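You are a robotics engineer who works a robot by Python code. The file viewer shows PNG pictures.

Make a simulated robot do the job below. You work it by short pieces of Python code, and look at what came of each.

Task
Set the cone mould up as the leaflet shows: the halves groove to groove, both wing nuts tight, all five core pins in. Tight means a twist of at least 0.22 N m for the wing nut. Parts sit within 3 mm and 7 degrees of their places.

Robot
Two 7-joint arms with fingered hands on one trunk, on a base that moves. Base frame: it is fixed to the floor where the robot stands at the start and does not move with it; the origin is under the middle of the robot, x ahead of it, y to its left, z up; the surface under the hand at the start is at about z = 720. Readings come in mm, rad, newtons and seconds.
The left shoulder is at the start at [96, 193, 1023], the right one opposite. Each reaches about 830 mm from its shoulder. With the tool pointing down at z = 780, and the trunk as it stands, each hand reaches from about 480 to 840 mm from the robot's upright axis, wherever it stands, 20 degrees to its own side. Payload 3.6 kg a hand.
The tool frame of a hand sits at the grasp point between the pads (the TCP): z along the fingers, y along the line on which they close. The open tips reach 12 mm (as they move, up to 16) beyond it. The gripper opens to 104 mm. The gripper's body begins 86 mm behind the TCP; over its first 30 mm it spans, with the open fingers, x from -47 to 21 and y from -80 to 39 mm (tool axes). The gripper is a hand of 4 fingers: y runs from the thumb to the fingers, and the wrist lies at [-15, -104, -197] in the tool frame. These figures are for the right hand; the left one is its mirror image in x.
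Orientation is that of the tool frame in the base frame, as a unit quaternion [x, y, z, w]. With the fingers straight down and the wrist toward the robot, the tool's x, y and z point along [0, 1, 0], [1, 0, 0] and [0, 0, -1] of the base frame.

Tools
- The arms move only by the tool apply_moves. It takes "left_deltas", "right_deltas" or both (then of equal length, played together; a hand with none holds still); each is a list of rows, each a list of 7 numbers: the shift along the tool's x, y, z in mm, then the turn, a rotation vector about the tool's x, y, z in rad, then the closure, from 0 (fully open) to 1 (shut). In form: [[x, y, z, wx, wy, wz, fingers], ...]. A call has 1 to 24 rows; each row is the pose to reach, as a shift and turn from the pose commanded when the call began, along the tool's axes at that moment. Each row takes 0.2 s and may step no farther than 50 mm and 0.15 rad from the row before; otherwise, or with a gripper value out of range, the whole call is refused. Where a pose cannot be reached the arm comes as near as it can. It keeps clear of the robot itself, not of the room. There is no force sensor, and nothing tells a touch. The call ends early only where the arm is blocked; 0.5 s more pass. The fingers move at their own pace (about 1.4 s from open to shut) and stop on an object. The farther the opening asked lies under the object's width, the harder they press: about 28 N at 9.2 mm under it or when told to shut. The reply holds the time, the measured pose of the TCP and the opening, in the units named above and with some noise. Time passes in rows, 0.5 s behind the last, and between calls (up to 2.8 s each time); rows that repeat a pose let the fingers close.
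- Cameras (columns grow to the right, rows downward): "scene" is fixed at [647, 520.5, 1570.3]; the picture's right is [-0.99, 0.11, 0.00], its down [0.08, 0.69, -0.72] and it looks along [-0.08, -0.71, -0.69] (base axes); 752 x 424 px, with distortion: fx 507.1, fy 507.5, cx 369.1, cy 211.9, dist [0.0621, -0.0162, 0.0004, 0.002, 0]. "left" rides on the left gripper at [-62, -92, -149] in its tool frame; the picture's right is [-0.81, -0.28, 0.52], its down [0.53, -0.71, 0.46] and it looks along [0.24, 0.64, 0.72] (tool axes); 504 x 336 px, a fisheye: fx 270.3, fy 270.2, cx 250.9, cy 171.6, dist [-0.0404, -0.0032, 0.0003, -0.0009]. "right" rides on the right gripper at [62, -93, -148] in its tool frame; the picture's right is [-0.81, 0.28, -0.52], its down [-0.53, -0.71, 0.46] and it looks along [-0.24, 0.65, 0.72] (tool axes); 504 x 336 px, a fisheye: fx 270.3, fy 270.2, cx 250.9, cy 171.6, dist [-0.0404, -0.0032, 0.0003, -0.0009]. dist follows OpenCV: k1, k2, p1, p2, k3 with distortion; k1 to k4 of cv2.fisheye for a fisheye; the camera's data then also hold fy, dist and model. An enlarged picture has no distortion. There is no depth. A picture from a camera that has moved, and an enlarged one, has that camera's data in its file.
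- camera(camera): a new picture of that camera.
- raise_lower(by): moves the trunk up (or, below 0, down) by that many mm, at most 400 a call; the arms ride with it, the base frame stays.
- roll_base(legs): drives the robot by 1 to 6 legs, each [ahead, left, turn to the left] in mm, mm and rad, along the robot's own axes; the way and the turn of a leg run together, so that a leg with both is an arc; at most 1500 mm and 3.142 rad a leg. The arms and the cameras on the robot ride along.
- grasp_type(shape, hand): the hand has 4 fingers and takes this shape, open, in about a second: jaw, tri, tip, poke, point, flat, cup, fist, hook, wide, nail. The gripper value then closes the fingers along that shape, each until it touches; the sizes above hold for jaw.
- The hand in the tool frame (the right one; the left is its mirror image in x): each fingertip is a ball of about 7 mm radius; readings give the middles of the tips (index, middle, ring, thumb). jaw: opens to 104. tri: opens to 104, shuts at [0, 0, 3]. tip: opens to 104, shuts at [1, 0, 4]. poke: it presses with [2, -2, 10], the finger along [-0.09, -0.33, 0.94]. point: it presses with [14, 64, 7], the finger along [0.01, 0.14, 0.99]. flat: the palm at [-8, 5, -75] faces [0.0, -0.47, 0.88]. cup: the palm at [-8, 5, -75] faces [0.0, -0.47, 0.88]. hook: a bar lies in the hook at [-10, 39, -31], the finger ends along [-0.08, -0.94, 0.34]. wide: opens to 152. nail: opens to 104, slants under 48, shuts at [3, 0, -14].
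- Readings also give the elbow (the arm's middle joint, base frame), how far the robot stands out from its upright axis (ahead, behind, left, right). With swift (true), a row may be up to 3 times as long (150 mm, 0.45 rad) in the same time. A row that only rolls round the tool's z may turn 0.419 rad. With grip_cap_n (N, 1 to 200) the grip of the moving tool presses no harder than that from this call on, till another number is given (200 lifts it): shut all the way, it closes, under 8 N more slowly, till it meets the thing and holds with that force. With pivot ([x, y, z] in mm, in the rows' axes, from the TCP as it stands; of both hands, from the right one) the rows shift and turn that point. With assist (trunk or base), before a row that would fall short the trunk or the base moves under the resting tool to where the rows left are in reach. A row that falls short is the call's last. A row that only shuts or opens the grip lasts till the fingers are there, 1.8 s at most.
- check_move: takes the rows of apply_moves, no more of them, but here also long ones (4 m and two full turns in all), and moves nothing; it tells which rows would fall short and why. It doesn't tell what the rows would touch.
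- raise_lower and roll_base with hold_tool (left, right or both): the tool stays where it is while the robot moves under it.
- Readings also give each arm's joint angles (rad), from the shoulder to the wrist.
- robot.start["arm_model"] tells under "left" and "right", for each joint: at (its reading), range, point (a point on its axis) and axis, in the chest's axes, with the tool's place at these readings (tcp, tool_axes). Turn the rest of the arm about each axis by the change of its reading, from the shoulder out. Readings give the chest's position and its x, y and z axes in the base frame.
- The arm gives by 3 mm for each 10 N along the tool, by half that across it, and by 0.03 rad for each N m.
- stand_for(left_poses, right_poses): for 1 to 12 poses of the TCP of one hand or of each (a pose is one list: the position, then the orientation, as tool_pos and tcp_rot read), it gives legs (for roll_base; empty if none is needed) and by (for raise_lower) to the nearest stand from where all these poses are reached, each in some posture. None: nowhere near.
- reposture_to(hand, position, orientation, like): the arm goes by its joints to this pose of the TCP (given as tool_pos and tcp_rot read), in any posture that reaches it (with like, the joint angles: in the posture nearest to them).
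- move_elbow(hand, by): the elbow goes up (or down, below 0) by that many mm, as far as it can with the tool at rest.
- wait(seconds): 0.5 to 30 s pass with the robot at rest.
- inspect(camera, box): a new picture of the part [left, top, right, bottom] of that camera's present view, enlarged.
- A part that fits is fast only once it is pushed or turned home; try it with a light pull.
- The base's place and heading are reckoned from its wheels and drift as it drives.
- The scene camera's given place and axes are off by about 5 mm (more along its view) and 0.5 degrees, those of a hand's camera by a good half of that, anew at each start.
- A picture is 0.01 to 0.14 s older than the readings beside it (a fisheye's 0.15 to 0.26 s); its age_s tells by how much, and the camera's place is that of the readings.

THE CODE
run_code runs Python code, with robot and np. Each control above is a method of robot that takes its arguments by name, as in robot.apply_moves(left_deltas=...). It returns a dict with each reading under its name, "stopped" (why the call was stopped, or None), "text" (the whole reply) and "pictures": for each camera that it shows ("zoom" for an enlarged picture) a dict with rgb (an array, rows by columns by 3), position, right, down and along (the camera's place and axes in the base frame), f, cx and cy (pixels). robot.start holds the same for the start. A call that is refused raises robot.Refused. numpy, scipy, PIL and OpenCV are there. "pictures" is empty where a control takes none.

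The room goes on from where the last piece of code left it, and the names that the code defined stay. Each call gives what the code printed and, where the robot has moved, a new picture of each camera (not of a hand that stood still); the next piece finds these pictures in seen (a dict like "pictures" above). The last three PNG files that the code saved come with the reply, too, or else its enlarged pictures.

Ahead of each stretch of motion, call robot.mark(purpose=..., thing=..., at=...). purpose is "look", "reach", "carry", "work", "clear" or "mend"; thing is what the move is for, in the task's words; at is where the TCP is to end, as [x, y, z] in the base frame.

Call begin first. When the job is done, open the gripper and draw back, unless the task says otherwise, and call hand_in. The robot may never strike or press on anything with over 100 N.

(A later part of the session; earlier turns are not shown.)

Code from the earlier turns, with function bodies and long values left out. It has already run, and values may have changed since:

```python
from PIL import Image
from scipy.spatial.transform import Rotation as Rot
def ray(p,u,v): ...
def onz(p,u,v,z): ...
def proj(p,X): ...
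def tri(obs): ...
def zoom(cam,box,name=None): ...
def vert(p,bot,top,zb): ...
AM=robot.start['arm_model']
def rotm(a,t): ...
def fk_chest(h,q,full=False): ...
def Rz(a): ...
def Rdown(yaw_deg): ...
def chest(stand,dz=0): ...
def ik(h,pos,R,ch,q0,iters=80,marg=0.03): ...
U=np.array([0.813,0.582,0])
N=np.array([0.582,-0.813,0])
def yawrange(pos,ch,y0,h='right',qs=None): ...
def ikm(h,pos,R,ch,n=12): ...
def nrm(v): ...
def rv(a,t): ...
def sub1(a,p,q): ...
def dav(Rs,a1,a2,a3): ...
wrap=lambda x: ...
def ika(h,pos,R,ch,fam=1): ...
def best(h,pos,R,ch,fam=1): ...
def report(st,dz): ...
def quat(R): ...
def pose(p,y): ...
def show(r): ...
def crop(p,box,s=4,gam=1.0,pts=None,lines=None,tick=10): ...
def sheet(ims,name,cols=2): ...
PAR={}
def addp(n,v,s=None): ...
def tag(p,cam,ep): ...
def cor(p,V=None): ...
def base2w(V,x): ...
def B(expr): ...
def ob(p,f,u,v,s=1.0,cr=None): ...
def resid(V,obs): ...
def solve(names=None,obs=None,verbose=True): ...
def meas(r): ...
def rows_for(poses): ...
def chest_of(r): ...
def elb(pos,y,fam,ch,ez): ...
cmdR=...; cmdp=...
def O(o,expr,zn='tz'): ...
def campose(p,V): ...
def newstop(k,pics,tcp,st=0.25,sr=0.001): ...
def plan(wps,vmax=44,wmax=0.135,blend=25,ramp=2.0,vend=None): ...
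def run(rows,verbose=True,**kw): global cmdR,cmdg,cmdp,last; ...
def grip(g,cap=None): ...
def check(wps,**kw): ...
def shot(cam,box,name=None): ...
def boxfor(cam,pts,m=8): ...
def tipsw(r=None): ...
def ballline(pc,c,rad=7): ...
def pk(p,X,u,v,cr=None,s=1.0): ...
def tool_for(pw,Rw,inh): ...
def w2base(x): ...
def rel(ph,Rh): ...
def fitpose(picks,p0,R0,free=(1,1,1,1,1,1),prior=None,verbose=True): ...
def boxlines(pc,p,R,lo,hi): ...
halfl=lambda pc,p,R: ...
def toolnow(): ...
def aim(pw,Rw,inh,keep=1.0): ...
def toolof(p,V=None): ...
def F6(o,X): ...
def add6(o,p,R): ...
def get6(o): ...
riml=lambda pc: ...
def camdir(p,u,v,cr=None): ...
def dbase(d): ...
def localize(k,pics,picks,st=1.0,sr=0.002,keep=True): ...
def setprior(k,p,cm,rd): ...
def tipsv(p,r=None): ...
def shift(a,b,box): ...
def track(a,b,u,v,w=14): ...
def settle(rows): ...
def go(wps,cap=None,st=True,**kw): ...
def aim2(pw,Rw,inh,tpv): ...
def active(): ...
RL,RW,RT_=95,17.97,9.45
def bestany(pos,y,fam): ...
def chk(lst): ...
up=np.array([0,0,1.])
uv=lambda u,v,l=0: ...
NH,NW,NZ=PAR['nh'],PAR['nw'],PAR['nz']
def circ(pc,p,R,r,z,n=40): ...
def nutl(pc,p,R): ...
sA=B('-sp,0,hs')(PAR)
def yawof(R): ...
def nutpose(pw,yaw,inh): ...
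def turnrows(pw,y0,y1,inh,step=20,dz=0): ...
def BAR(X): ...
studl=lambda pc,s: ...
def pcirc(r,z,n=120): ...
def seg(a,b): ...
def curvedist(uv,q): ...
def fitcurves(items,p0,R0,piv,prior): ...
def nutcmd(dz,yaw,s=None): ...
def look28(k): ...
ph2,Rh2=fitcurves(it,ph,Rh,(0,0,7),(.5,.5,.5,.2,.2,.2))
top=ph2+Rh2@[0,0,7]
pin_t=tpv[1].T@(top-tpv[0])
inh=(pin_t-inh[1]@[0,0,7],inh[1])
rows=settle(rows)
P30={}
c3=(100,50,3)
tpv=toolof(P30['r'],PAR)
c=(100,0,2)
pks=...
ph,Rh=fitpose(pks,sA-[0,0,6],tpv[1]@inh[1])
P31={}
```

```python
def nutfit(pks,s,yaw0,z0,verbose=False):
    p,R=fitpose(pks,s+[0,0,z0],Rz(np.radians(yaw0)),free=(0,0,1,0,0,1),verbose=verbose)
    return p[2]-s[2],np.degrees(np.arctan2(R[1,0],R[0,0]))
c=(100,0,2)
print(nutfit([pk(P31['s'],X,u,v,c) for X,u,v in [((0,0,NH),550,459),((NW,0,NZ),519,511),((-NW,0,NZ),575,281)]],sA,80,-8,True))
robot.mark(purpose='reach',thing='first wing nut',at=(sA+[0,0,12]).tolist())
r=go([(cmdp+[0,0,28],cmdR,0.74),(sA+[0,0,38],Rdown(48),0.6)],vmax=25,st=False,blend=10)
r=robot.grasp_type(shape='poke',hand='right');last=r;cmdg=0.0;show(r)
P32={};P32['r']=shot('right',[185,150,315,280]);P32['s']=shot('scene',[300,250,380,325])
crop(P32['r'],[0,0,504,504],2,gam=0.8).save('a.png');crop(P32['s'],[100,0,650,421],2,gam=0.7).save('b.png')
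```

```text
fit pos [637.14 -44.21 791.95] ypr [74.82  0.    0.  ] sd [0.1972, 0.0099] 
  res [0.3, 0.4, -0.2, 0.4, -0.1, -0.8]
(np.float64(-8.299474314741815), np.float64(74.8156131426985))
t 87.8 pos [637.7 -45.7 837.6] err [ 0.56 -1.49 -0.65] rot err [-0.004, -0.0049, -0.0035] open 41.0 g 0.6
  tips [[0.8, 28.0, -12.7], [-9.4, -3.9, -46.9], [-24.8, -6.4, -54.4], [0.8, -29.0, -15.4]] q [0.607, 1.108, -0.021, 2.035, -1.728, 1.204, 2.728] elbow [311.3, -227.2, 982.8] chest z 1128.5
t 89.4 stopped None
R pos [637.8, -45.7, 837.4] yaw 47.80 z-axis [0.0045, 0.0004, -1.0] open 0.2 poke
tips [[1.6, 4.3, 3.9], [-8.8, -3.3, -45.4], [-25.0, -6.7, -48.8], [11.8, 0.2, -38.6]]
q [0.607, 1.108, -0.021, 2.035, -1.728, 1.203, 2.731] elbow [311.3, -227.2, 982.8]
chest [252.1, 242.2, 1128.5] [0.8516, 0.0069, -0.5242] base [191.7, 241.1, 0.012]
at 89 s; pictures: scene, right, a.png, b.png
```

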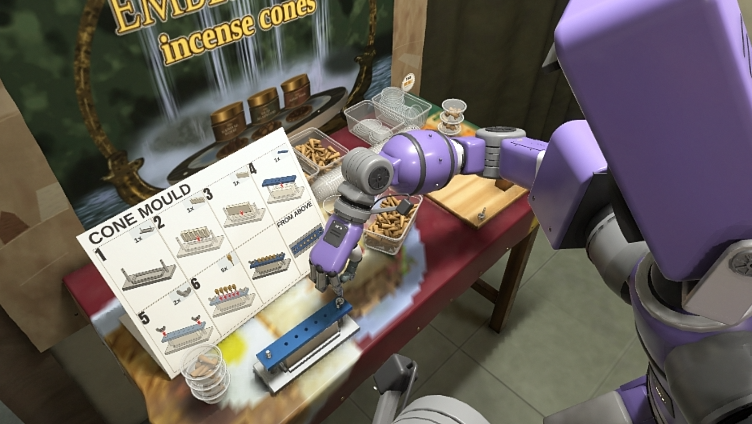

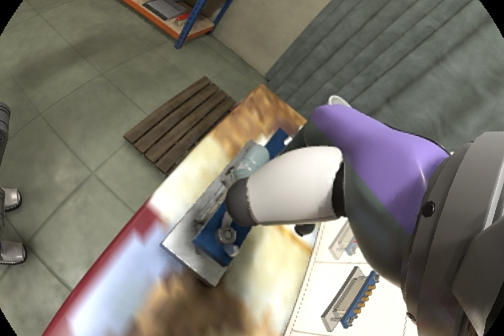

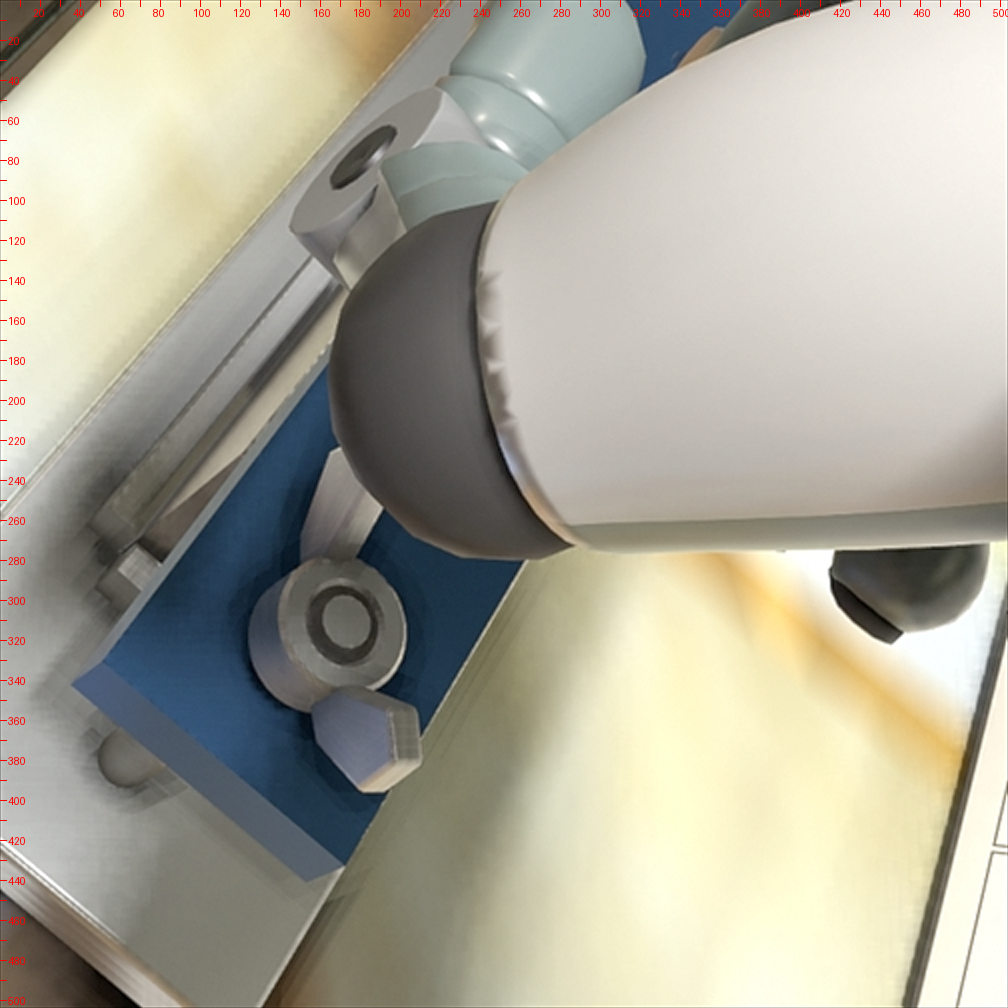

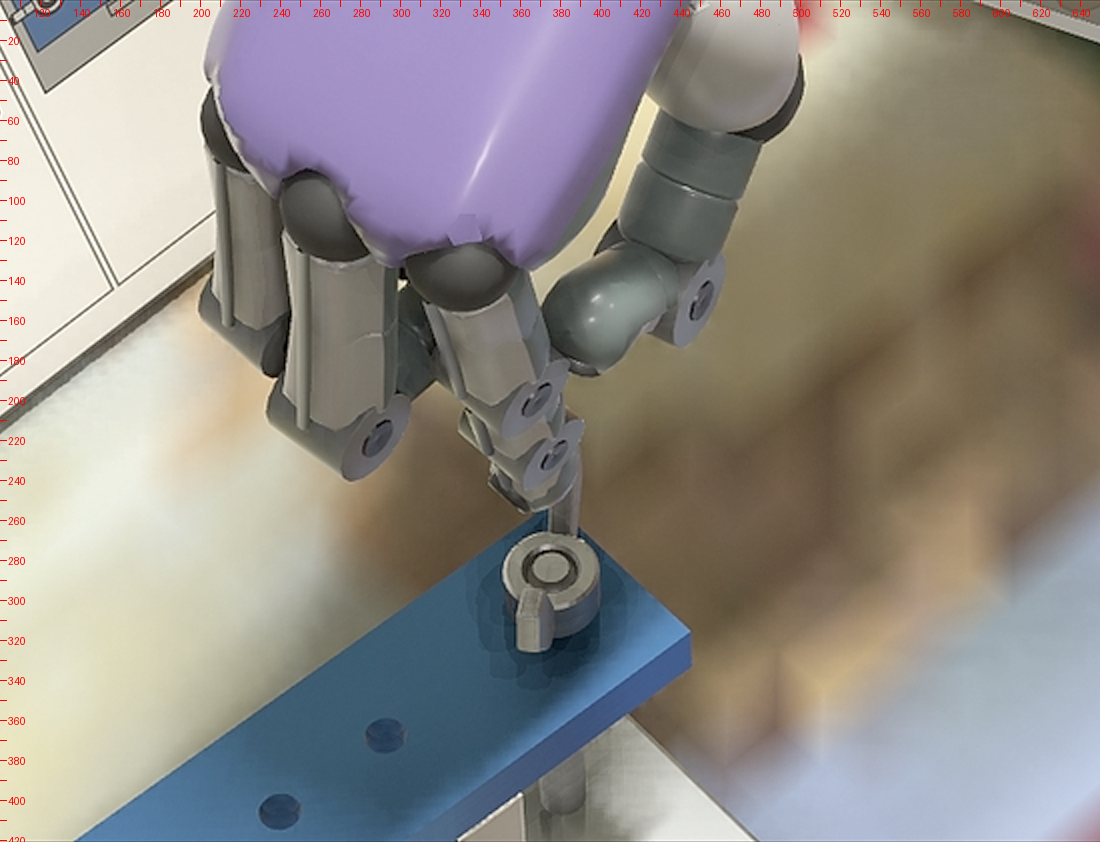

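```python
TIP=np.array([1.6,4.3,3.9]);RS=17.0;LEAD=np.degrees(np.arcsin(9.15/RS))
def fingerpose(s,th,z,R,rad=None):
    a=np.radians(th);rad=rad or RS
    return s+[rad*np.cos(a),rad*np.sin(a),z]-R@TIP,R,cmdg
def spinrows(s,th0,th1,z0,z1,R,step=24):
    n=int(np.ceil(abs(th1-th0)/step+0.8));k=np.arange(n)+0.5;v=np.minimum(1,np.minimum((k+.5)/1.6,(n-k)/1.8));f=np.cumsum(v)/v.sum()
    return [fingerpose(s,th0+(th1-th0)*x,z0+(z1-z0)*x,R) for x in f]
Rs_=Rdown(48)
th0=74.8-180+LEAD+25;th1=74.8-180+LEAD-360
robot.mark(purpose='reach',thing='first wing nut',at=fingerpose(sA,th0,7,Rs_)[0].tolist())
r=go([fingerpose(sA,th0,24,Rs_),fingerpose(sA,th0,7.2,Rs_)],vmax=16,blend=8,st=False)
robot.mark(purpose='work',thing='first wing nut',at=fingerpose(sA,th1,6,Rs_)[0].tolist())
r=run(settle(spinrows(sA,th0,th1,7.2,6.0,Rs_,step=21)))
P33={};P33['r']=shot('right',[185,150,315,280]);P33['s']=shot('scene',[315,275,365,322])
crop(P33['s'],[100,0,650,421],2,gam=0.7).save('b.png')
```

```text
t 90.8 pos [647.2 -59.9 810.9] err [ 0.3   1.14 -0.45] rot err [-0.0014, -0.0037, -0.0035] open 0.2 g 0.0
  tips [[3.0, -1.8, 1.9], [-8.7, -3.8, -46.2], [-25.2, -6.8, -54.1], [7.0, -2.2, -41.6]] q [0.602, 1.077, -0.049, 1.936, -1.731, 1.171, 2.627] elbow [308.4, -223.4, 970.6] chest z 1128.5
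t 95.5 pos [641.7 -63.7 809.1] err [ 1.18  1.   -1.05] rot err [0.0037, -0.0014, 0.0029] open 0.2 g 0.0
  tips [[1.7, 0.0, 3.0], [-8.7, -3.8, -46.2], [-25.2, -6.8, -54.1], [7.0, -2.2, -41.6]] q [0.562, 1.093, -0.021, 1.944, -1.709, 1.161, 2.613] elbow [307.0, -225.4, 973.9] chest z 1128.5
at 95 s; pictures: scene, right, b.png
```

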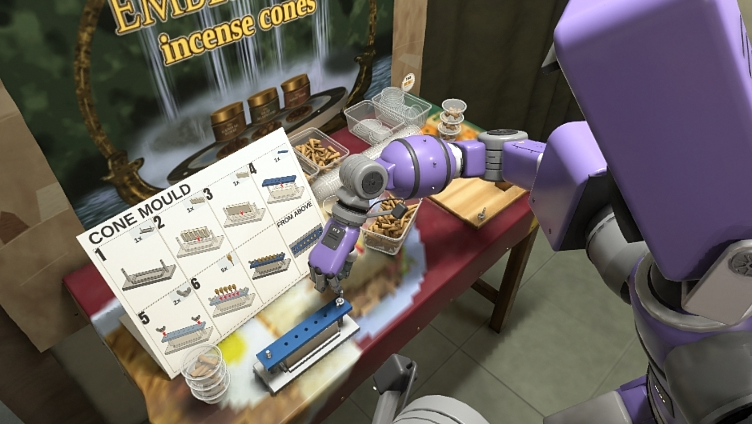

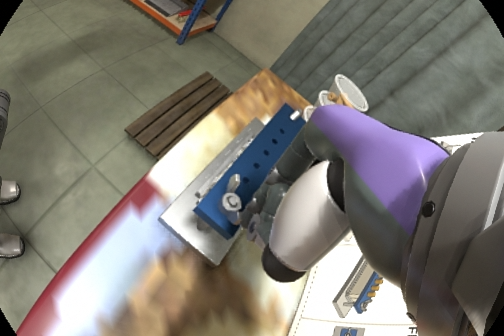

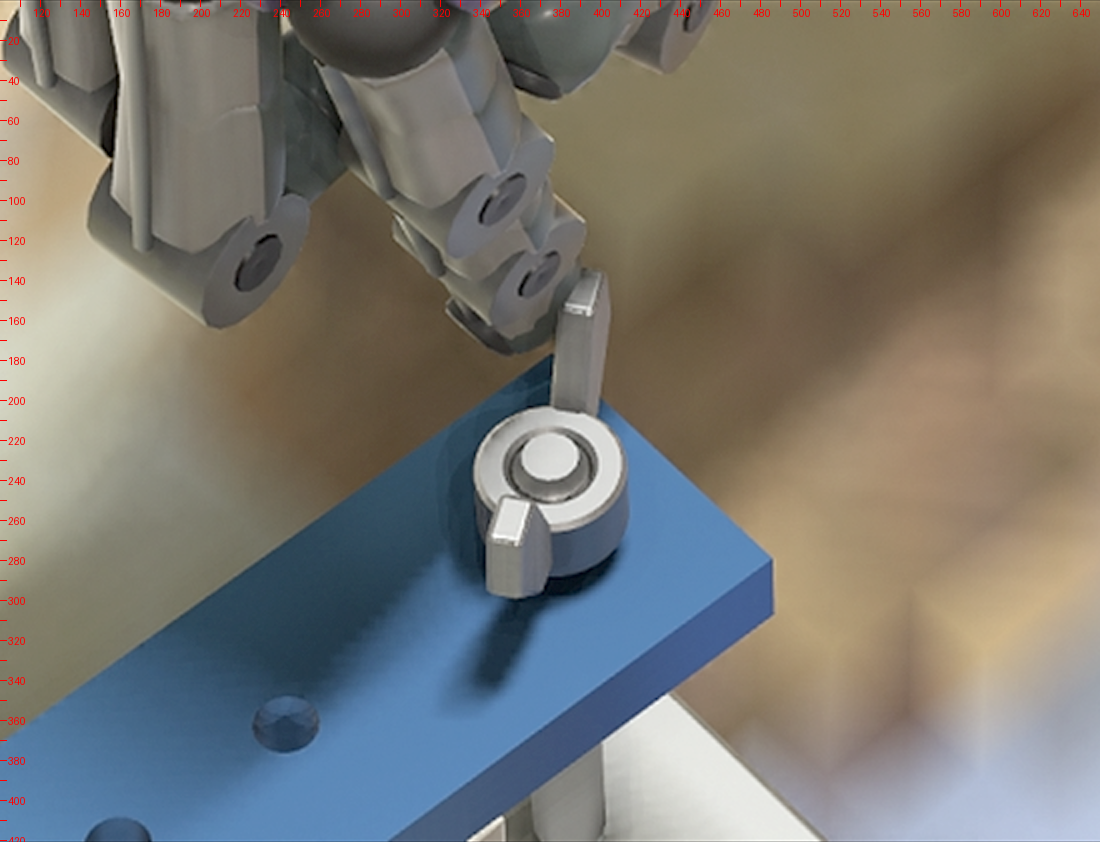

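```python
z,y=nutfit([pk(P33['s'],X,u,v,c) for X,u,v in [((0,0,NH),550.5,466),((NW,0,NZ),511,519),((-NW,0,NZ),585,292)]],sA,70,-9.5,True);print(z,y)
TIP=np.array([1.9,0.0,3.0])
v=cmdp+cmdR@TIP-sA;th0=np.degrees(np.arctan2(v[1],v[0]));print(th0,np.linalg.norm(v[:2]),v[2])
th1=th0-3*360
robot.mark(purpose='work',thing='first wing nut',at=fingerpose(sA,th1,z+15.6-3.75,Rs_)[0].tolist())
rows=settle(spinrows(sA,th0,th1,z+15.8,z+15.6-3.75,Rs_,step=24));print(len(rows))
r=run(rows)
P34={};P34['r']=shot('right',[195,160,285,250]);P34['s']=shot('scene',[315,275,365,322])
crop(P34['s'],[100,0,650,421],2,gam=0.7).save('b.png');crop(P34['r'],[0,0,504,504],2,gam=0.8).save('a.png')
```

```text
fit pos [637.14 -44.21 790.46] ypr [71.12  0.    0.  ] sd [0.1976, 0.0099] 
  res [0.2, 1.2, -0.6, 0.0, -0.4, -1.2]
-9.79256134281809 71.12195512962838
-84.13842210208983 19.321116554079165 6.899999999999977
47
!! None time: 100.8
left_tool_pos: [712.4, 424.2, 1094.6]
left_tcp_rot: [0.705, 0.71, -0.001, 0.0]
left_opening: 103.6
left_shape: jaw
left_fingertips: [[-6.0, 57.8, 2.5], [11.0, 59.1, 3.8], [28.6, 60.3, -0.4], [0.0, -58.7, 2.1]]
left_joint angles: [1.916, 0.693, -0.67, 1.96, 1.049, -2.007, 0.855]
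left_elbow: [516.5, 625.8, 1088.2]
right_tool_pos: [641.5, -34.7, 807.8]
right_tcp_rot: [0.355, 0.935, -0.003
t 100.8 pos [641.5 -34.7 807.8] err [-4.09 -4.69  0.63] rot err [-0.0035, 0.0078, 0.0073] open 0.2 g 0.0
  tips [[3.2, -7.7, 1.2], [-8.8, -3.9, -47.1], [-25.2, -6.8, -54.1], [6.1, -4.2, -41.2]] q [0.644, 1.051, -0.12, 1.995, -1.796, 1.18, 2.714] elbow [317.8, -217.0, 962.8] chest z 1128.1
at 101 s; pictures: scene, right, b.png, a.png
```

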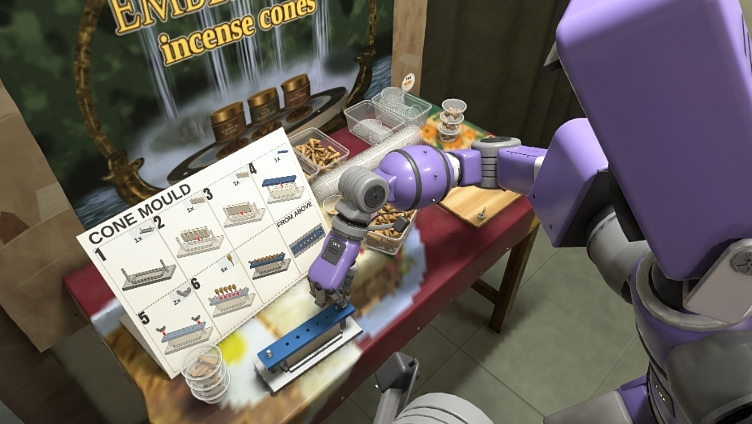

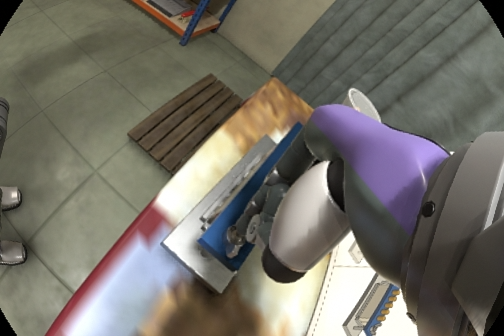

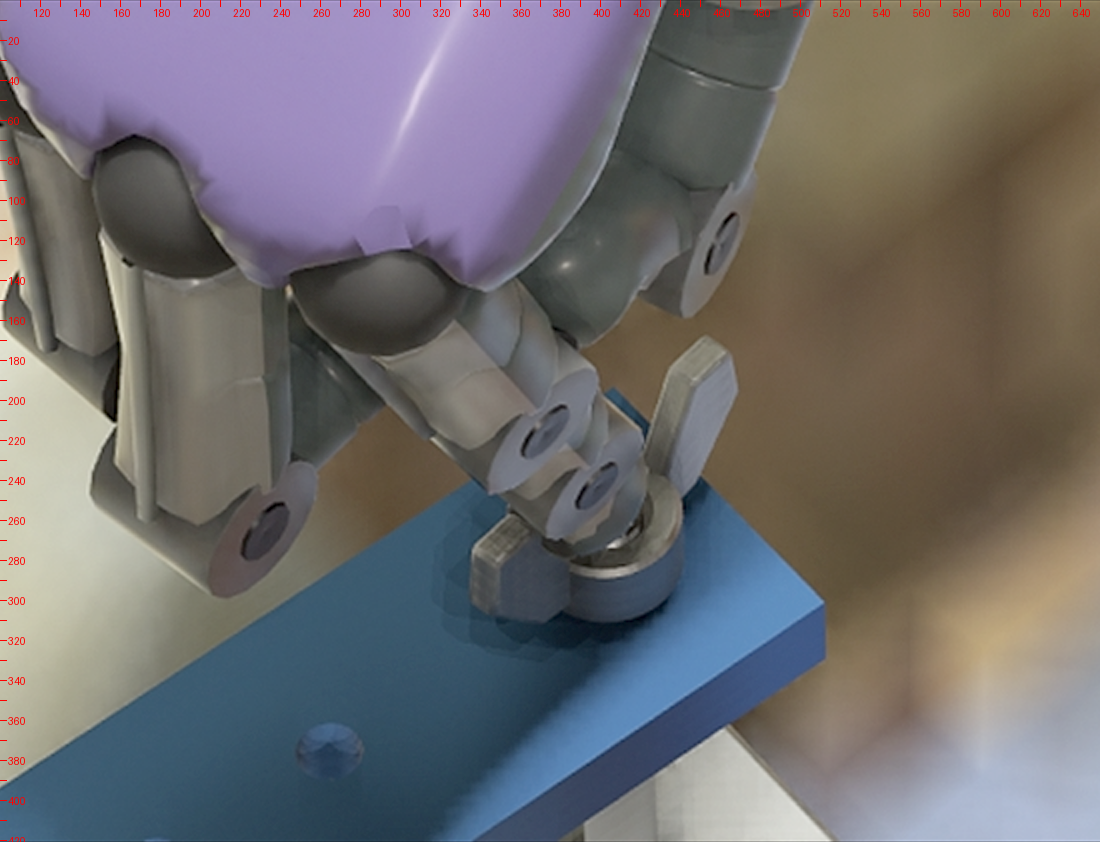

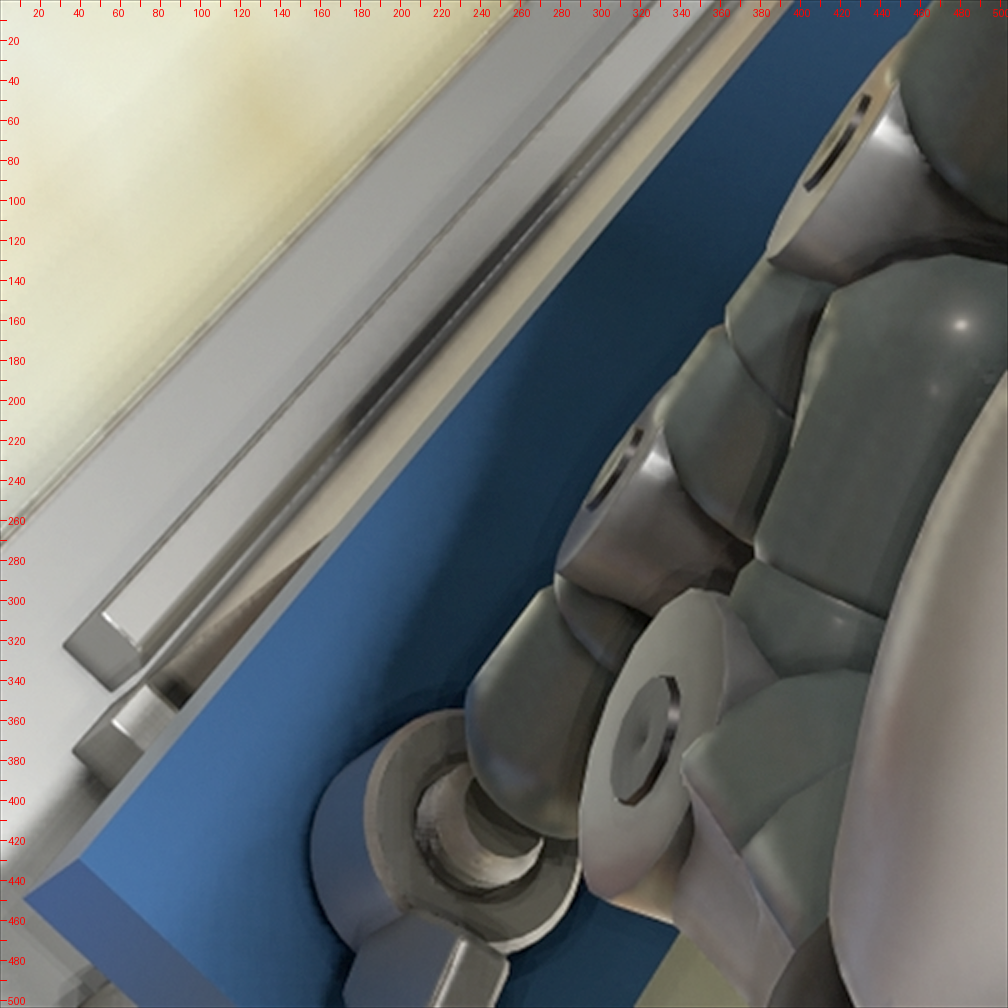

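```python
print(cmdp,meas(last)[0])
yv=cmdR[:,1]
robot.mark(purpose='mend',thing='first wing nut',at=(cmdp-12*yv+[0,0,28]).tolist())
r=go([(cmdp-12*yv+[0,0,2.5],cmdR,0),(cmdp-13*yv+[4,-6,32],cmdR,0)],vmax=7,blend=3)
P35={};P35['r']=shot('right',[195,175,295,275]);P35['s']=shot('scene',[315,275,365,322]);P35['m']=shot('scene',[250,290,365,385])
crop(P35['s'],[100,0,650,421],2,gam=0.7).save('b.png');crop(P35['r'],[0,0,504,504],2,gam=0.8).save('a.png');crop(P35['m'],[60,0,700,421],2).save('c.png')
```

```text
[645.59 -30.01 807.17] [641.5 -34.7 807.8]
t 102.7 pos [639.4 -45.9 841.4] err [-1.49 -0.23  2.23] rot err [0.0007, 0.0019, 0.0029] open 0.2 g 0
  tips [[2.7, 1.0, 2.0], [-8.8, -3.9, -47.1], [-25.2, -6.8, -54.1], [5.5, -2.9, -41.2]] q [0.634, 1.115, -0.044, 2.018, -1.71, 1.208, 2.719] elbow [315.1, -227.2, 984.9] chest z 1127.8
at 103 s; pictures: scene, right, b.png, a.png, c.png
```

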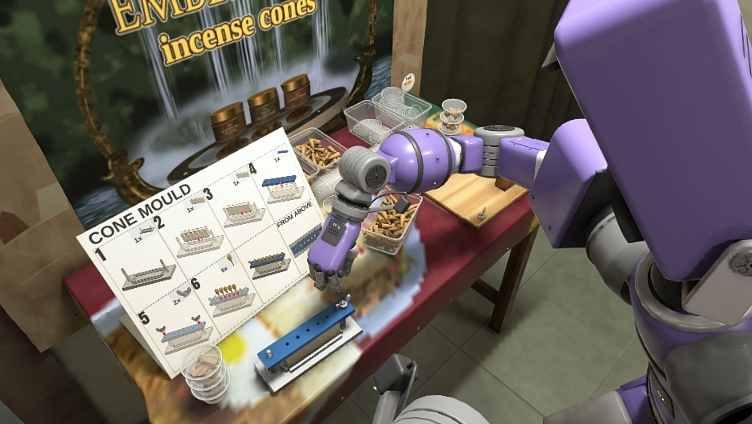

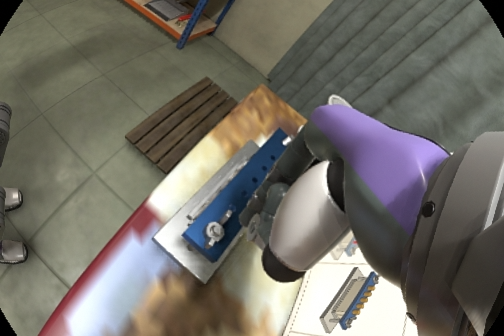

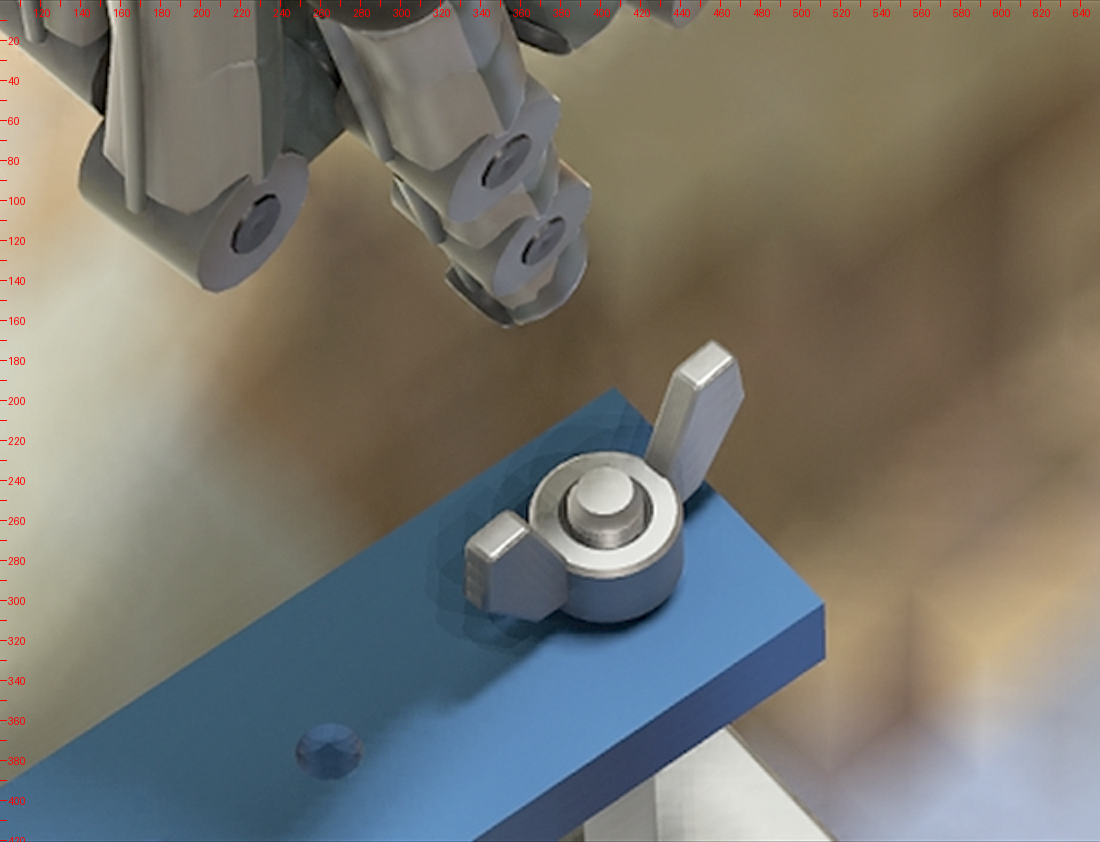

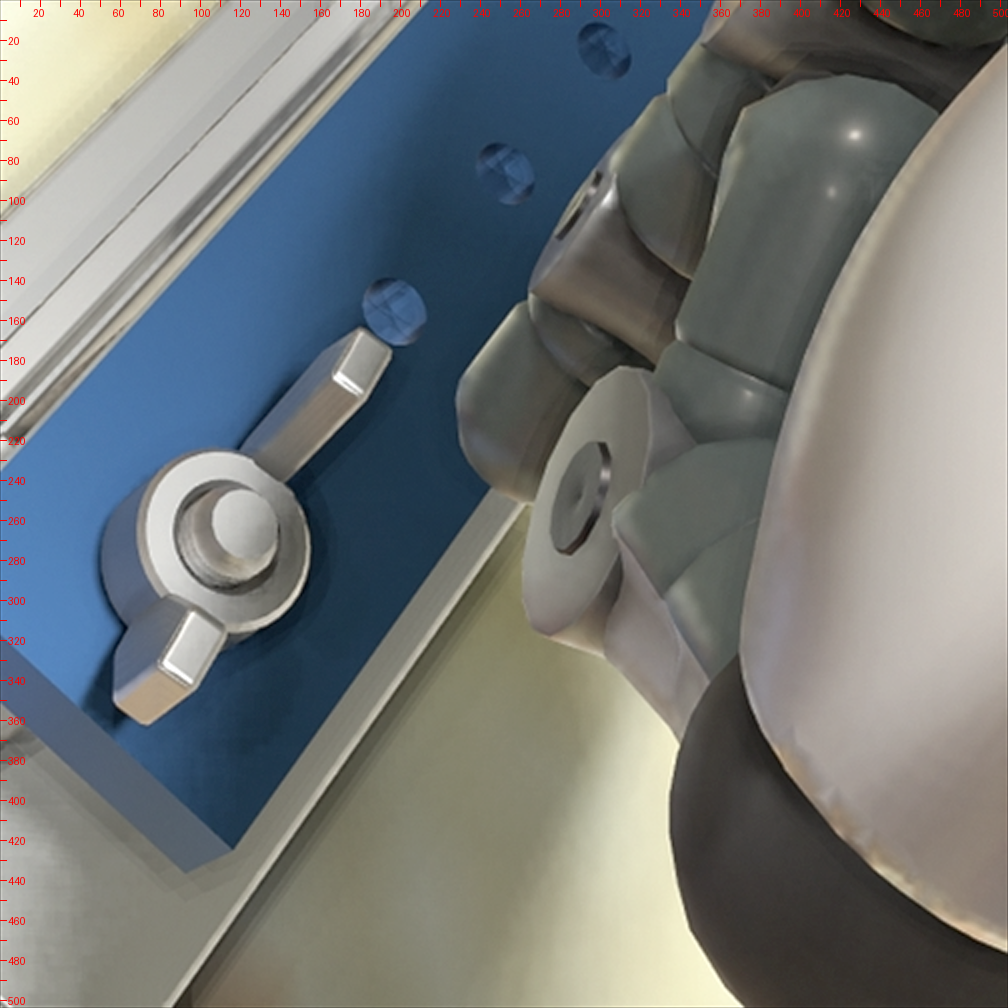

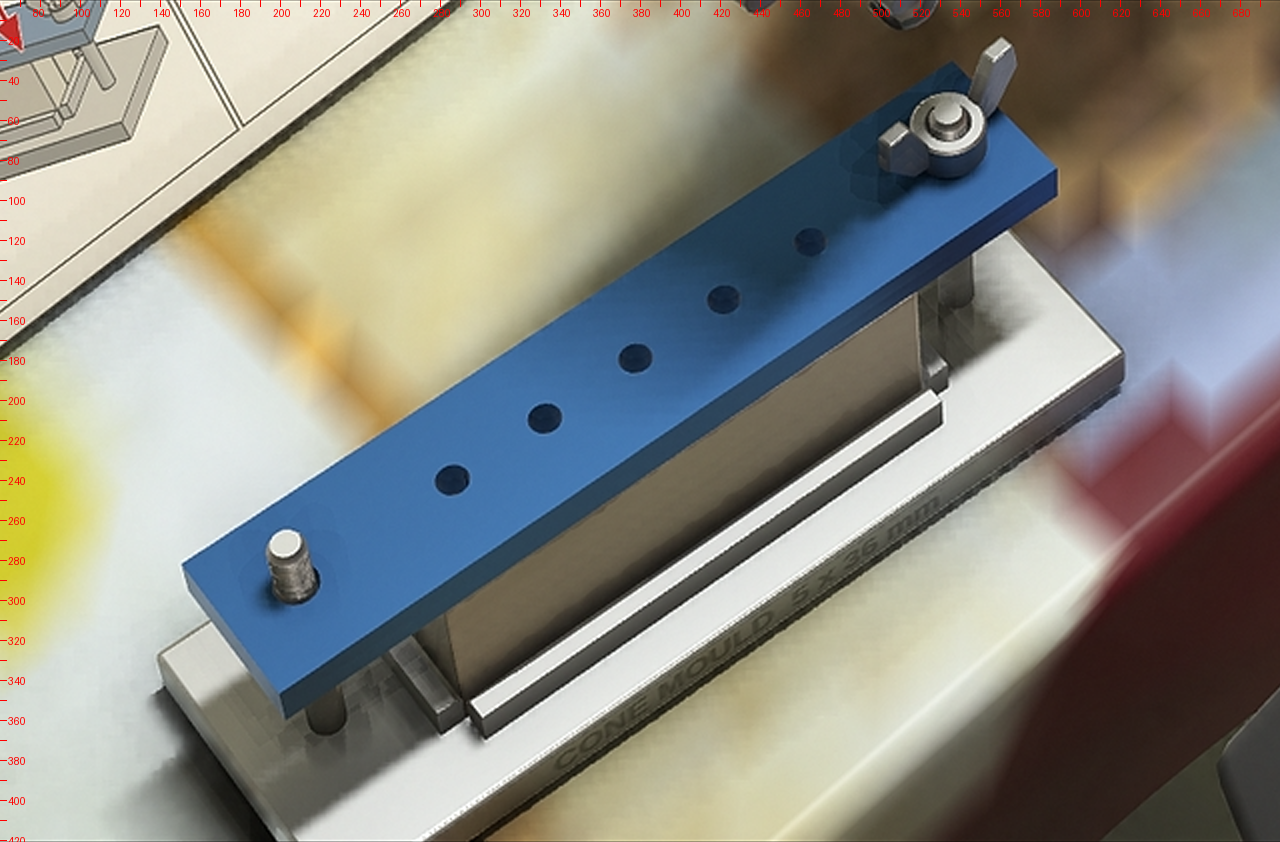

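```python
c=(60,0,2)
pkb=[pk(P35['m'],X,u,v,c,0.7) for X,u,v in [((RL,-RW,RT_),182,566),((RL,RW,RT_),279,692),((RL,RW,0),285,719),((-RL,-RW,RT_),953,61),((-RL,RW,RT_),1058,168),((-RL,RW,0),1057,196),((44,0,RT_),452,480),((22,0,RT_),545,418),((0,0,RT_),635,358),((-22,0,RT_),723.5,299),((-44,0,RT_),810,241.5)]]
OLD=dict(PAR);sA_old=sA.copy()
V=PAR
pka=[pk(P35['m'],X,u,v,c,0.7) for X,u,v in [((80,0,V['hs']),286,544),((-80,0,V['hs']),948,112),((V['pl']+V['rt'],V['sl'],0),443,735),((V['ll'],V['pw']+V['rt'],0),486,740),((-V['ll'],V['pw']+V['rt'],0),942,423),((-V['ll'],V['pw']+V['rt'],V['rh']),941,401)]]+[pk(P35['s'],(-80,0,V['hs']),606,490,(100,0,2),0.7)]
pb,Rb=fitpose(pka,base2w(PAR,(0,0,0)),Rz(PAR['byaw']),free=(1,1,0,0,0,1))
BASE0=(PAR['bx'],PAR['by'],PAR['byaw'])
PAR['bx'],PAR['by'],PAR['byaw']=float(pb[0]),float(pb[1]),float(np.arctan2(Rb[1,0],Rb[0,0]))
sA=B('-sp,0,hs')(PAR);sB=B('sp,0,hs')(PAR);print('stud A moved',sA-sA_old,'yaw change',np.degrees(PAR['byaw']-BASE0[2]))
pbar,Rbar_=fitpose(pkb,base2w(PAR,(0,0,41.1)),Rb,free=(1,1,0,0,0,1));rel(pbar,Rbar_)
c=(100,0,2)
print(nutfit([pk(P35['s'],X,u,v,c) for X,u,v in [((0,0,NH),606,514),((NW,0,NZ),497,535),((-NW,0,NZ),706,365)]],sA,50,-11,True))
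# right camera: localize on stud top + bar, then triangulate heights against the scene view
c0=(0,0,2)
localize('k35',P35.values(),[(P35['r'],B('-sp,0,hs'),245,528,0.7,c0)],keep=False)
pr,ps,pm=cor(P35['r']),cor(P35['s']),cor(P35['m'])
for nm,a,b in [('stud top',(245,528),(606,490)),('hub top',(226,541),(606,514)),('wing+',(360,362),(497,535)),('wing-',(194,647),(706,365)),('bar hole',(394,312),(329,751)),('bar corner',(234,849),(614,388))]:
    X,e=tri([(pr,*uv(*a)),(ps,*uv(*b,100))]);print(nm,X-sA,e)
```

```text
fit pos [698.74   4.4  734.6 ] ypr [33.19  0.    0.  ] sd [0.0918, 0.1139, 0.0015] 
  res [0.0, 0.1, -0.2, 0.0, -0.6, -0.1, 0.6, -0.6, 0.8, -0.0, 0.7, -0.2, -0.7, 0.5]
stud A moved [-5.35  4.81  0.  ] yaw change -2.430077376367682
fit pos [698.85   3.67 775.7 ] ypr [33.42  0.    0.  ] sd [0.0849, 0.0993, 0.0013] 
  res [-0.4, -1.6, 0.1, 0.8, 0.3, -0.5, -0.6, 0.1, -0.9, 0.2, 0.2, -1.0, 0.3, -0.0, 0.0, 0.4, 0.3, 0.4, 0.3, 0.6, 0.3, 0.7]
in base frame [-0.3  -0.67 41.1 ] ypr [0.23 0.   0.  ]
fit pos [631.78 -39.41 788.26] ypr [39.73  0.    0.  ] sd [0.1985, 0.0109] 
  res [0.1, 0.1, 0.5, -0.2, 0.4, 0.0]
(np.float64(-11.987583942987158), np.float64(39.73414896632036))
k35_t0=-0.05568(0.49) k35_t1=0.4534(0.21) k35_t2=0.05141(0.87) k35_r0=7.413e-05(0.002) k35_r1=1.073e-05(0.002) k35_r2=-1.203e-05(0.002)
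rms 0.037168310935902615
stud top [-0.07 -0.01  0.09] [0.0, 0.0]
hub top [ 0.05  0.04 -3.98] [0.0, 0.0]
wing+ [11.43 10.09  7.58] [0.2, 0.2]
wing- [-11.39  -9.48   7.29] [0.0, 0.0]
bar hole [ 30.25  19.66 -13.69] [0.1, 0.1]
bar corner [ -2.24 -23.71 -14.22] [0.1, 0.1]
at 103 s; pictures: none, as the robot has not moved
```

```python
n2=O('n2','0,0,0')(PAR);yn2=np.degrees(PAR['n2yaw'])
def chkR(lst):
    t=robot.check_move(right_deltas=rows_for([(np.array(p,float),Rdown(y) if np.isscalar(y) else y,0.5) for p,y in lst]))['text'].split('\n')[0];return t[:110]
tail=[(n2+60*up,yn2),(n2+19*up,yn2),(n2+80*up,yn2),([520,-220,845],70),(sB+45*up,90),(sB+15*up,90),(sB+10*up,30),(sB+10*up,-30),(sB+10*up,-85)]
for mid in [[([480,-260,835],50)],[([520,-220,835],20),([400,-320,820],-10)],[([520,-220,835],20),([400,-320,820],-40),([320,-330,800],-20)]]:
    print([m[1] for m in mid],chkR(mid+tail))
```

```text
[50] right hand would fall short: row 9, 10 (row 9: joint 5, 7 at its end (1 is at the shoulder); short by 1.0 mm a
[20, -10] right hand would fall short: row 10, 11 (row 10: joint 5, 7 at its end (1 is at the shoulder); short by 1.0 mm
[20, -40, -20] right hand would fall short: row 11, 12 (row 11: joint 5, 7 at its end (1 is at the shoulder); short by 1.0 mm
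at 103 s; pictures: scene
```

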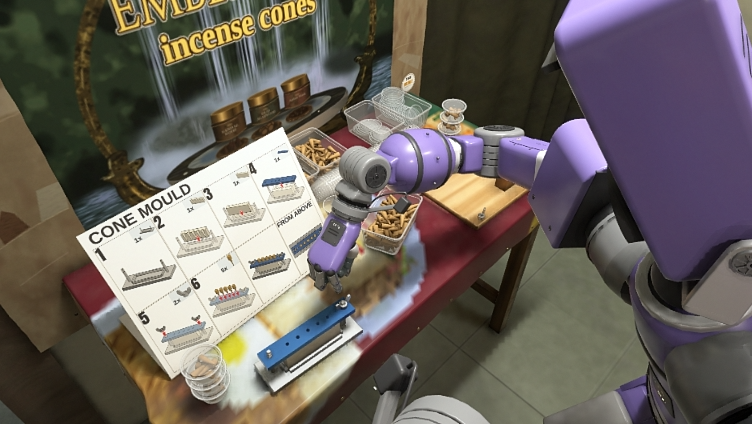

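```python
import inspect as _i
r=robot.camera(camera='scene');p=r['pictures']['scene'];Image.fromarray(p['rgb']).resize((1504,848),Image.BICUBIC).save('s.png')
print(r['text'])
print(robot.start['arm_model']['right'])
```

```text
taken
{'at': [1.80938, 0.97965, -0.51295, 2.28673, -1.91375, 1.95861, -2.1951], 'range': [[-1.15192, 2.96706], [-0.40143, 2.56563], [-2.56563, 2.56563], [0.03491, 2.51327], [-2.86234, 2.86234], [-2.00713, 2.00713], [-3.00197, 3.00197]], 'point': [[20.0, -124.6, 0.0], [20.0, -192.6, 0.0], [70.7, -270.3, 12.3], [194.5, -443.7, 68.6], [190.5, -387.5, 147.1], [149.0, -240.4, 269.5], [201.8, -240.4, 254.2]], 'axis': [[0.0, -1.0, 0.0], [0.2363, 0.0, -0.9717], [0.5415, -0.8303, 0.1317], [-0.8189, -0.4856, 0.3059], [-0.212, 0.7513, 0.625], [-0.2268, 0.5843, -0.7792], [0.9602, 0.0001, -0.2794]], 'slides': [False, False, False, False, False, False, False], 'tcp': [350.7, -225.4, 174.1], 'tool_axes': [[-0.0002, 1.0, -0.0003], [0.801, 0.0003, 0.5987], [0.5987, -0.0002, -0.801]]}
at 103 s; pictures: s.png
```

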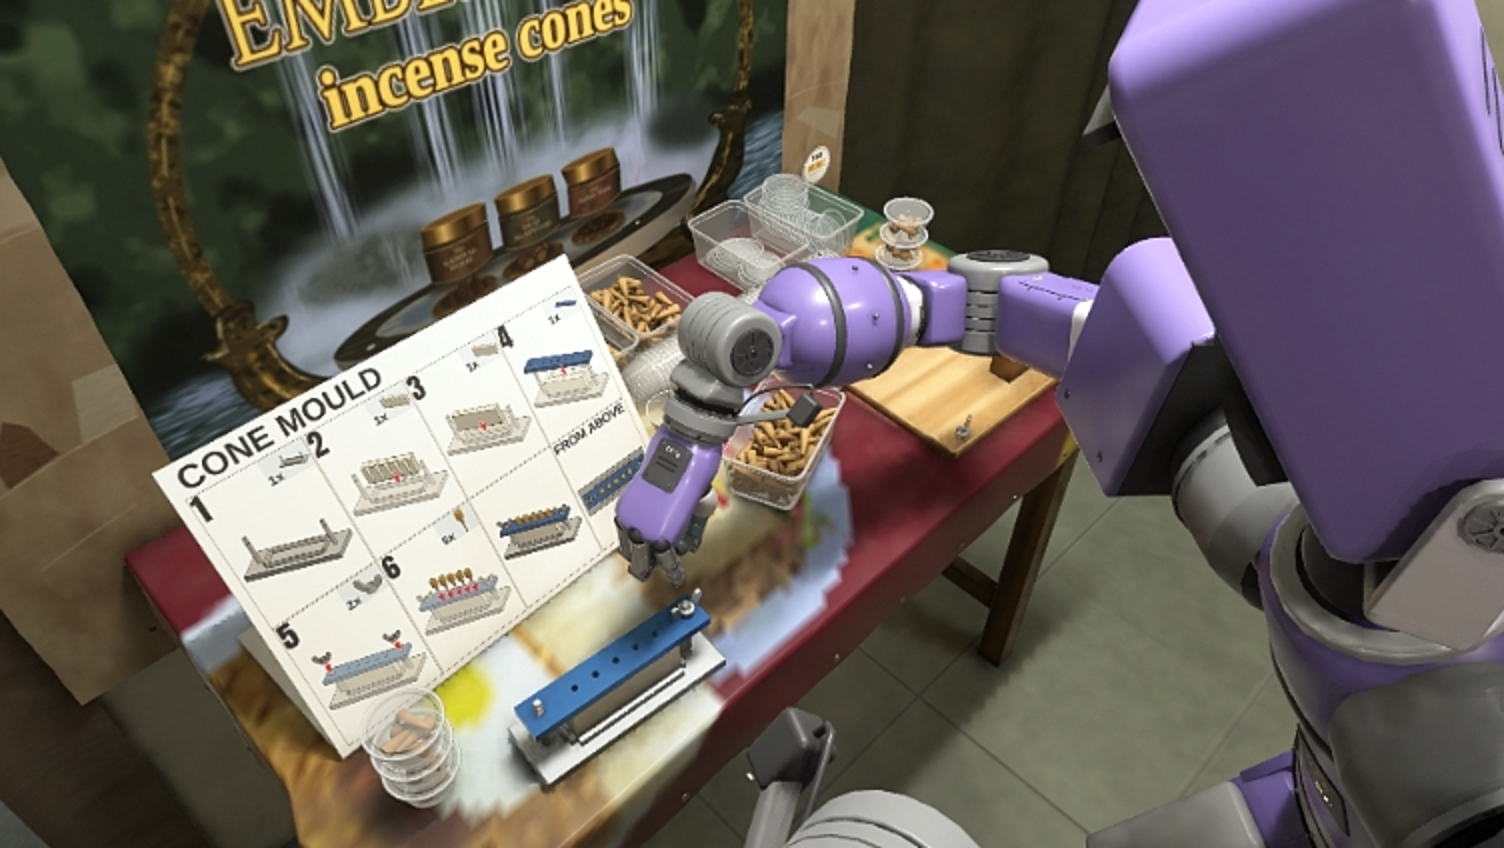

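```python
import time
CH=chest_of(last)
def fk(q,ch=None,h='right'):
    m=AM[h];at=np.array(m['at']);P=np.array(m['point']);A=np.array(m['axis']);c,Rc=ch or CH
    R=np.eye(3);t=np.zeros(3);pts=[]
    for i in range(7):
        pts.append(R@P[i]+t)
        Ri=rotm(A[i],q[i]-at[i]);t=R@(P[i]-Ri@P[i])+t;R=R@Ri
    return Rc@(R@np.array(m['tcp'])+t)+c,Rc@R@np.array(m['tool_axes']).T,np.array(pts)@Rc.T+c
q0=np.array(last['right_joint angles']);print(q0,fk(q0)[0],last['right_tool_pos'])
for y in (51.6,-38.4,-128.4):
    for fam in (1,-1): print(y,fam,bestany(n2+[0,0,60],y,fam))
for y in (125,90,50,0,-50,-90,-110):
    print('B',y,bestany(sB+[0,0,8],y,-1));print('A',y,bestany(sA+[0,0,8],y,-1))
t0=time.time();print(chkR([((500,-270,850),50),(n2+[0,0,60],51.6)]),time.time()-t0)
```

```text
[ 0.63  1.11 -0.04  2.02 -1.71  1.21  2.72] [639.76 -45.92 839.17] [639.4, -45.9, 841.4]
51.6 1 [ 0.77  2.03 -1.81  1.55  0.38  1.06  0.29] E[ 243. -243. 1226.] m0.54
51.6 -1 [-0.67  0.67  1.21  1.55  1.93 -1.57 -1.79] E[  63. -167. 1029.] m0.44
-38.4 1 [ 1.02  2.25 -2.06  2.13  1.94  0.56  0.01] E[ 181. -210. 1268.] m0.31
-38.4 -1 [-0.15  0.09  1.49  2.13  1.03 -1.39 -0.35] E[ 75. -10. 881.] m0.38
-128.4 1 [ 0.35  2.19 -1.24  2.28 -2.3   0.77  0.04] E[ 315. -220. 1271.] m0.24
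-128.4 -1 [ 1.32  2.15 -1.76  2.28  0.87 -1.21  2.74] E[ 168. -229. 1218.] m0.24
B 125 [ 2.02  0.47 -1.86  0.71  2.37 -1.56 -2.04] E[ 561.  -65. 1081.] m0.45
A 125 [ 2.04  1.08 -1.82  1.51  2.2  -1.41 -1.89] E[ 446. -210. 1096.] m0.60
B 90 [ 1.81  0.76 -1.4   1.17  2.01 -1.22 -1.31] E[ 508. -144. 1047.] m0.78
A 90 [ 1.64  1.28 -1.34  1.72  2.04 -1.14 -1.33] E[ 381. -240. 1069.] m0.80
B 50 [ 1.88  0.97 -1.59  1.59  1.63 -0.74 -0.32] E[ 469. -189. 1069.] m0.92
A 50 [-0.18  2.02  0.09  2.01  2.3  -0.24 -0.86] E[ 388. -229. 1201.] m0.50
B 0 [ 2.08  0.91 -1.88  1.86  0.79 -0.97  1.29] E[ 487. -178. 1099.] m0.65
A 0 [-0.2   2.29 -0.    2.3   0.22 -0.64  2.12] E[ 435. -184. 1247.] m0.21
B -50 [ 2.15  0.62 -1.97  1.72  0.95 -1.5   2.12] E[ 543. -108. 1114.] m0.51
A -50 [-0.55  2.28  0.55  2.28  0.85 -1.34  2.45] E[ 476. -176. 1192.] m0.23
B -90 [ 2.23  0.36 -2.13  1.36  1.42 -1.62  2.58] E[ 573.  -36. 1134.] m0.38
A -90 [-0.9   2.29  1.04  2.04  1.21 -1.75  2.81] E[ 497. -168. 1129.] m0.20
B -110 [ 2.24  0.25 -2.24  1.13  1.7  -1.65  2.73] E[ 580.   -3. 1135.] m0.27
A -110 [ 2.    0.86 -1.78  1.89  1.3  -1.95  2.99] E[ 496. -166. 1084.] m0.01
every row is in reach 0.3896644115447998
at 103 s; pictures: scene
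```

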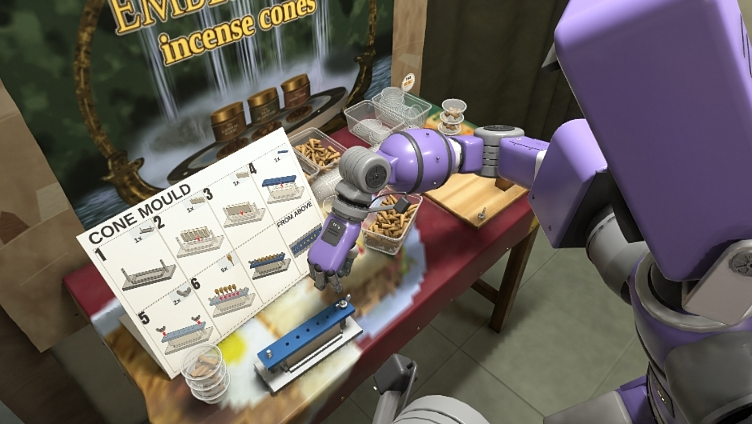

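```python
rng=np.random.default_rng(1)
WOFF=np.array([-15,-104,-197.])
def Rtilt(yaw,pitch,roll=0): # pitch>0 lifts the fingers toward tool +y
    return Rdown(yaw)@Rot.from_rotvec(np.radians([-pitch,0,0])).as_matrix()@Rot.from_rotvec(np.radians(roll)*np.array([0,0.6,0.8])).as_matrix()
print(Rtilt(0,30)[:,2])
hov=(n2+[0,0,70],51.6)
tail=[hov,(n2+[0,0,15],51.6),((380,-300,830),50),((500,-260,840),50),(sB+[0,0,30],50),(sB+[0,0,10],90),(sB+[0,0,10],0),(sB+[0,0,10],-85)]
print(chkR([((500,-270,850),50)]+tail))
res=[]
Sh=np.array([270,50,1117.])
t0=time.time()
for it in range(220):
    az1=rng.uniform(-60,-35);az2=rng.uniform(-95,-65)
    mids=[];par=[]
    for az in (az1,az2):
        rad=rng.uniform(330,420);zw=rng.uniform(960,1080)
        W=np.r_[Sh[:2]+rad*np.array([np.cos(np.radians(az)),np.sin(np.radians(az))]),zw]
        y=az+rng.uniform(-20,90);pt=rng.uniform(0,70);rl=rng.uniform(-60,60)
        R=Rtilt(y,pt,rl);p=W-R@WOFF
        mids.append((p,R));par.append(np.round([az,rad,zw,y,pt,rl]))
    if any(p[2]<840 or (p@U>280 and p@N>480) for p,R in mids): continue
    try: t=chkR(mids+tail)
    except robot.Refused as e: continue
    Rs=[cmdR]+[m[1] for m in mids]+[Rdown(51.6)]
    tot=sum(Rot.from_matrix(Rs[i].T@Rs[i+1]).magnitude() for i in range(3))
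    res.append((t,tot,par,mids))
    if time.time()-t0>100: break
from collections import Counter
print(len(res),Counter(r[0][:22] for r in res))
for r in sorted([r for r in res if r[0].startswith('every')],key=lambda r:r[1])[:10]: print(round(r[1],2),r[2],[np.round(m[0]) for m in r[3]])
```

```text
[ 0.5   0.   -0.87]
right hand would fall short: row 8, 9 (row 8: joint 5, 7 at its end (1 is at the shoulder); short by 1.0 mm an
28 Counter({'right hand would fall ': 28})
at 103 s; pictures: scene
```

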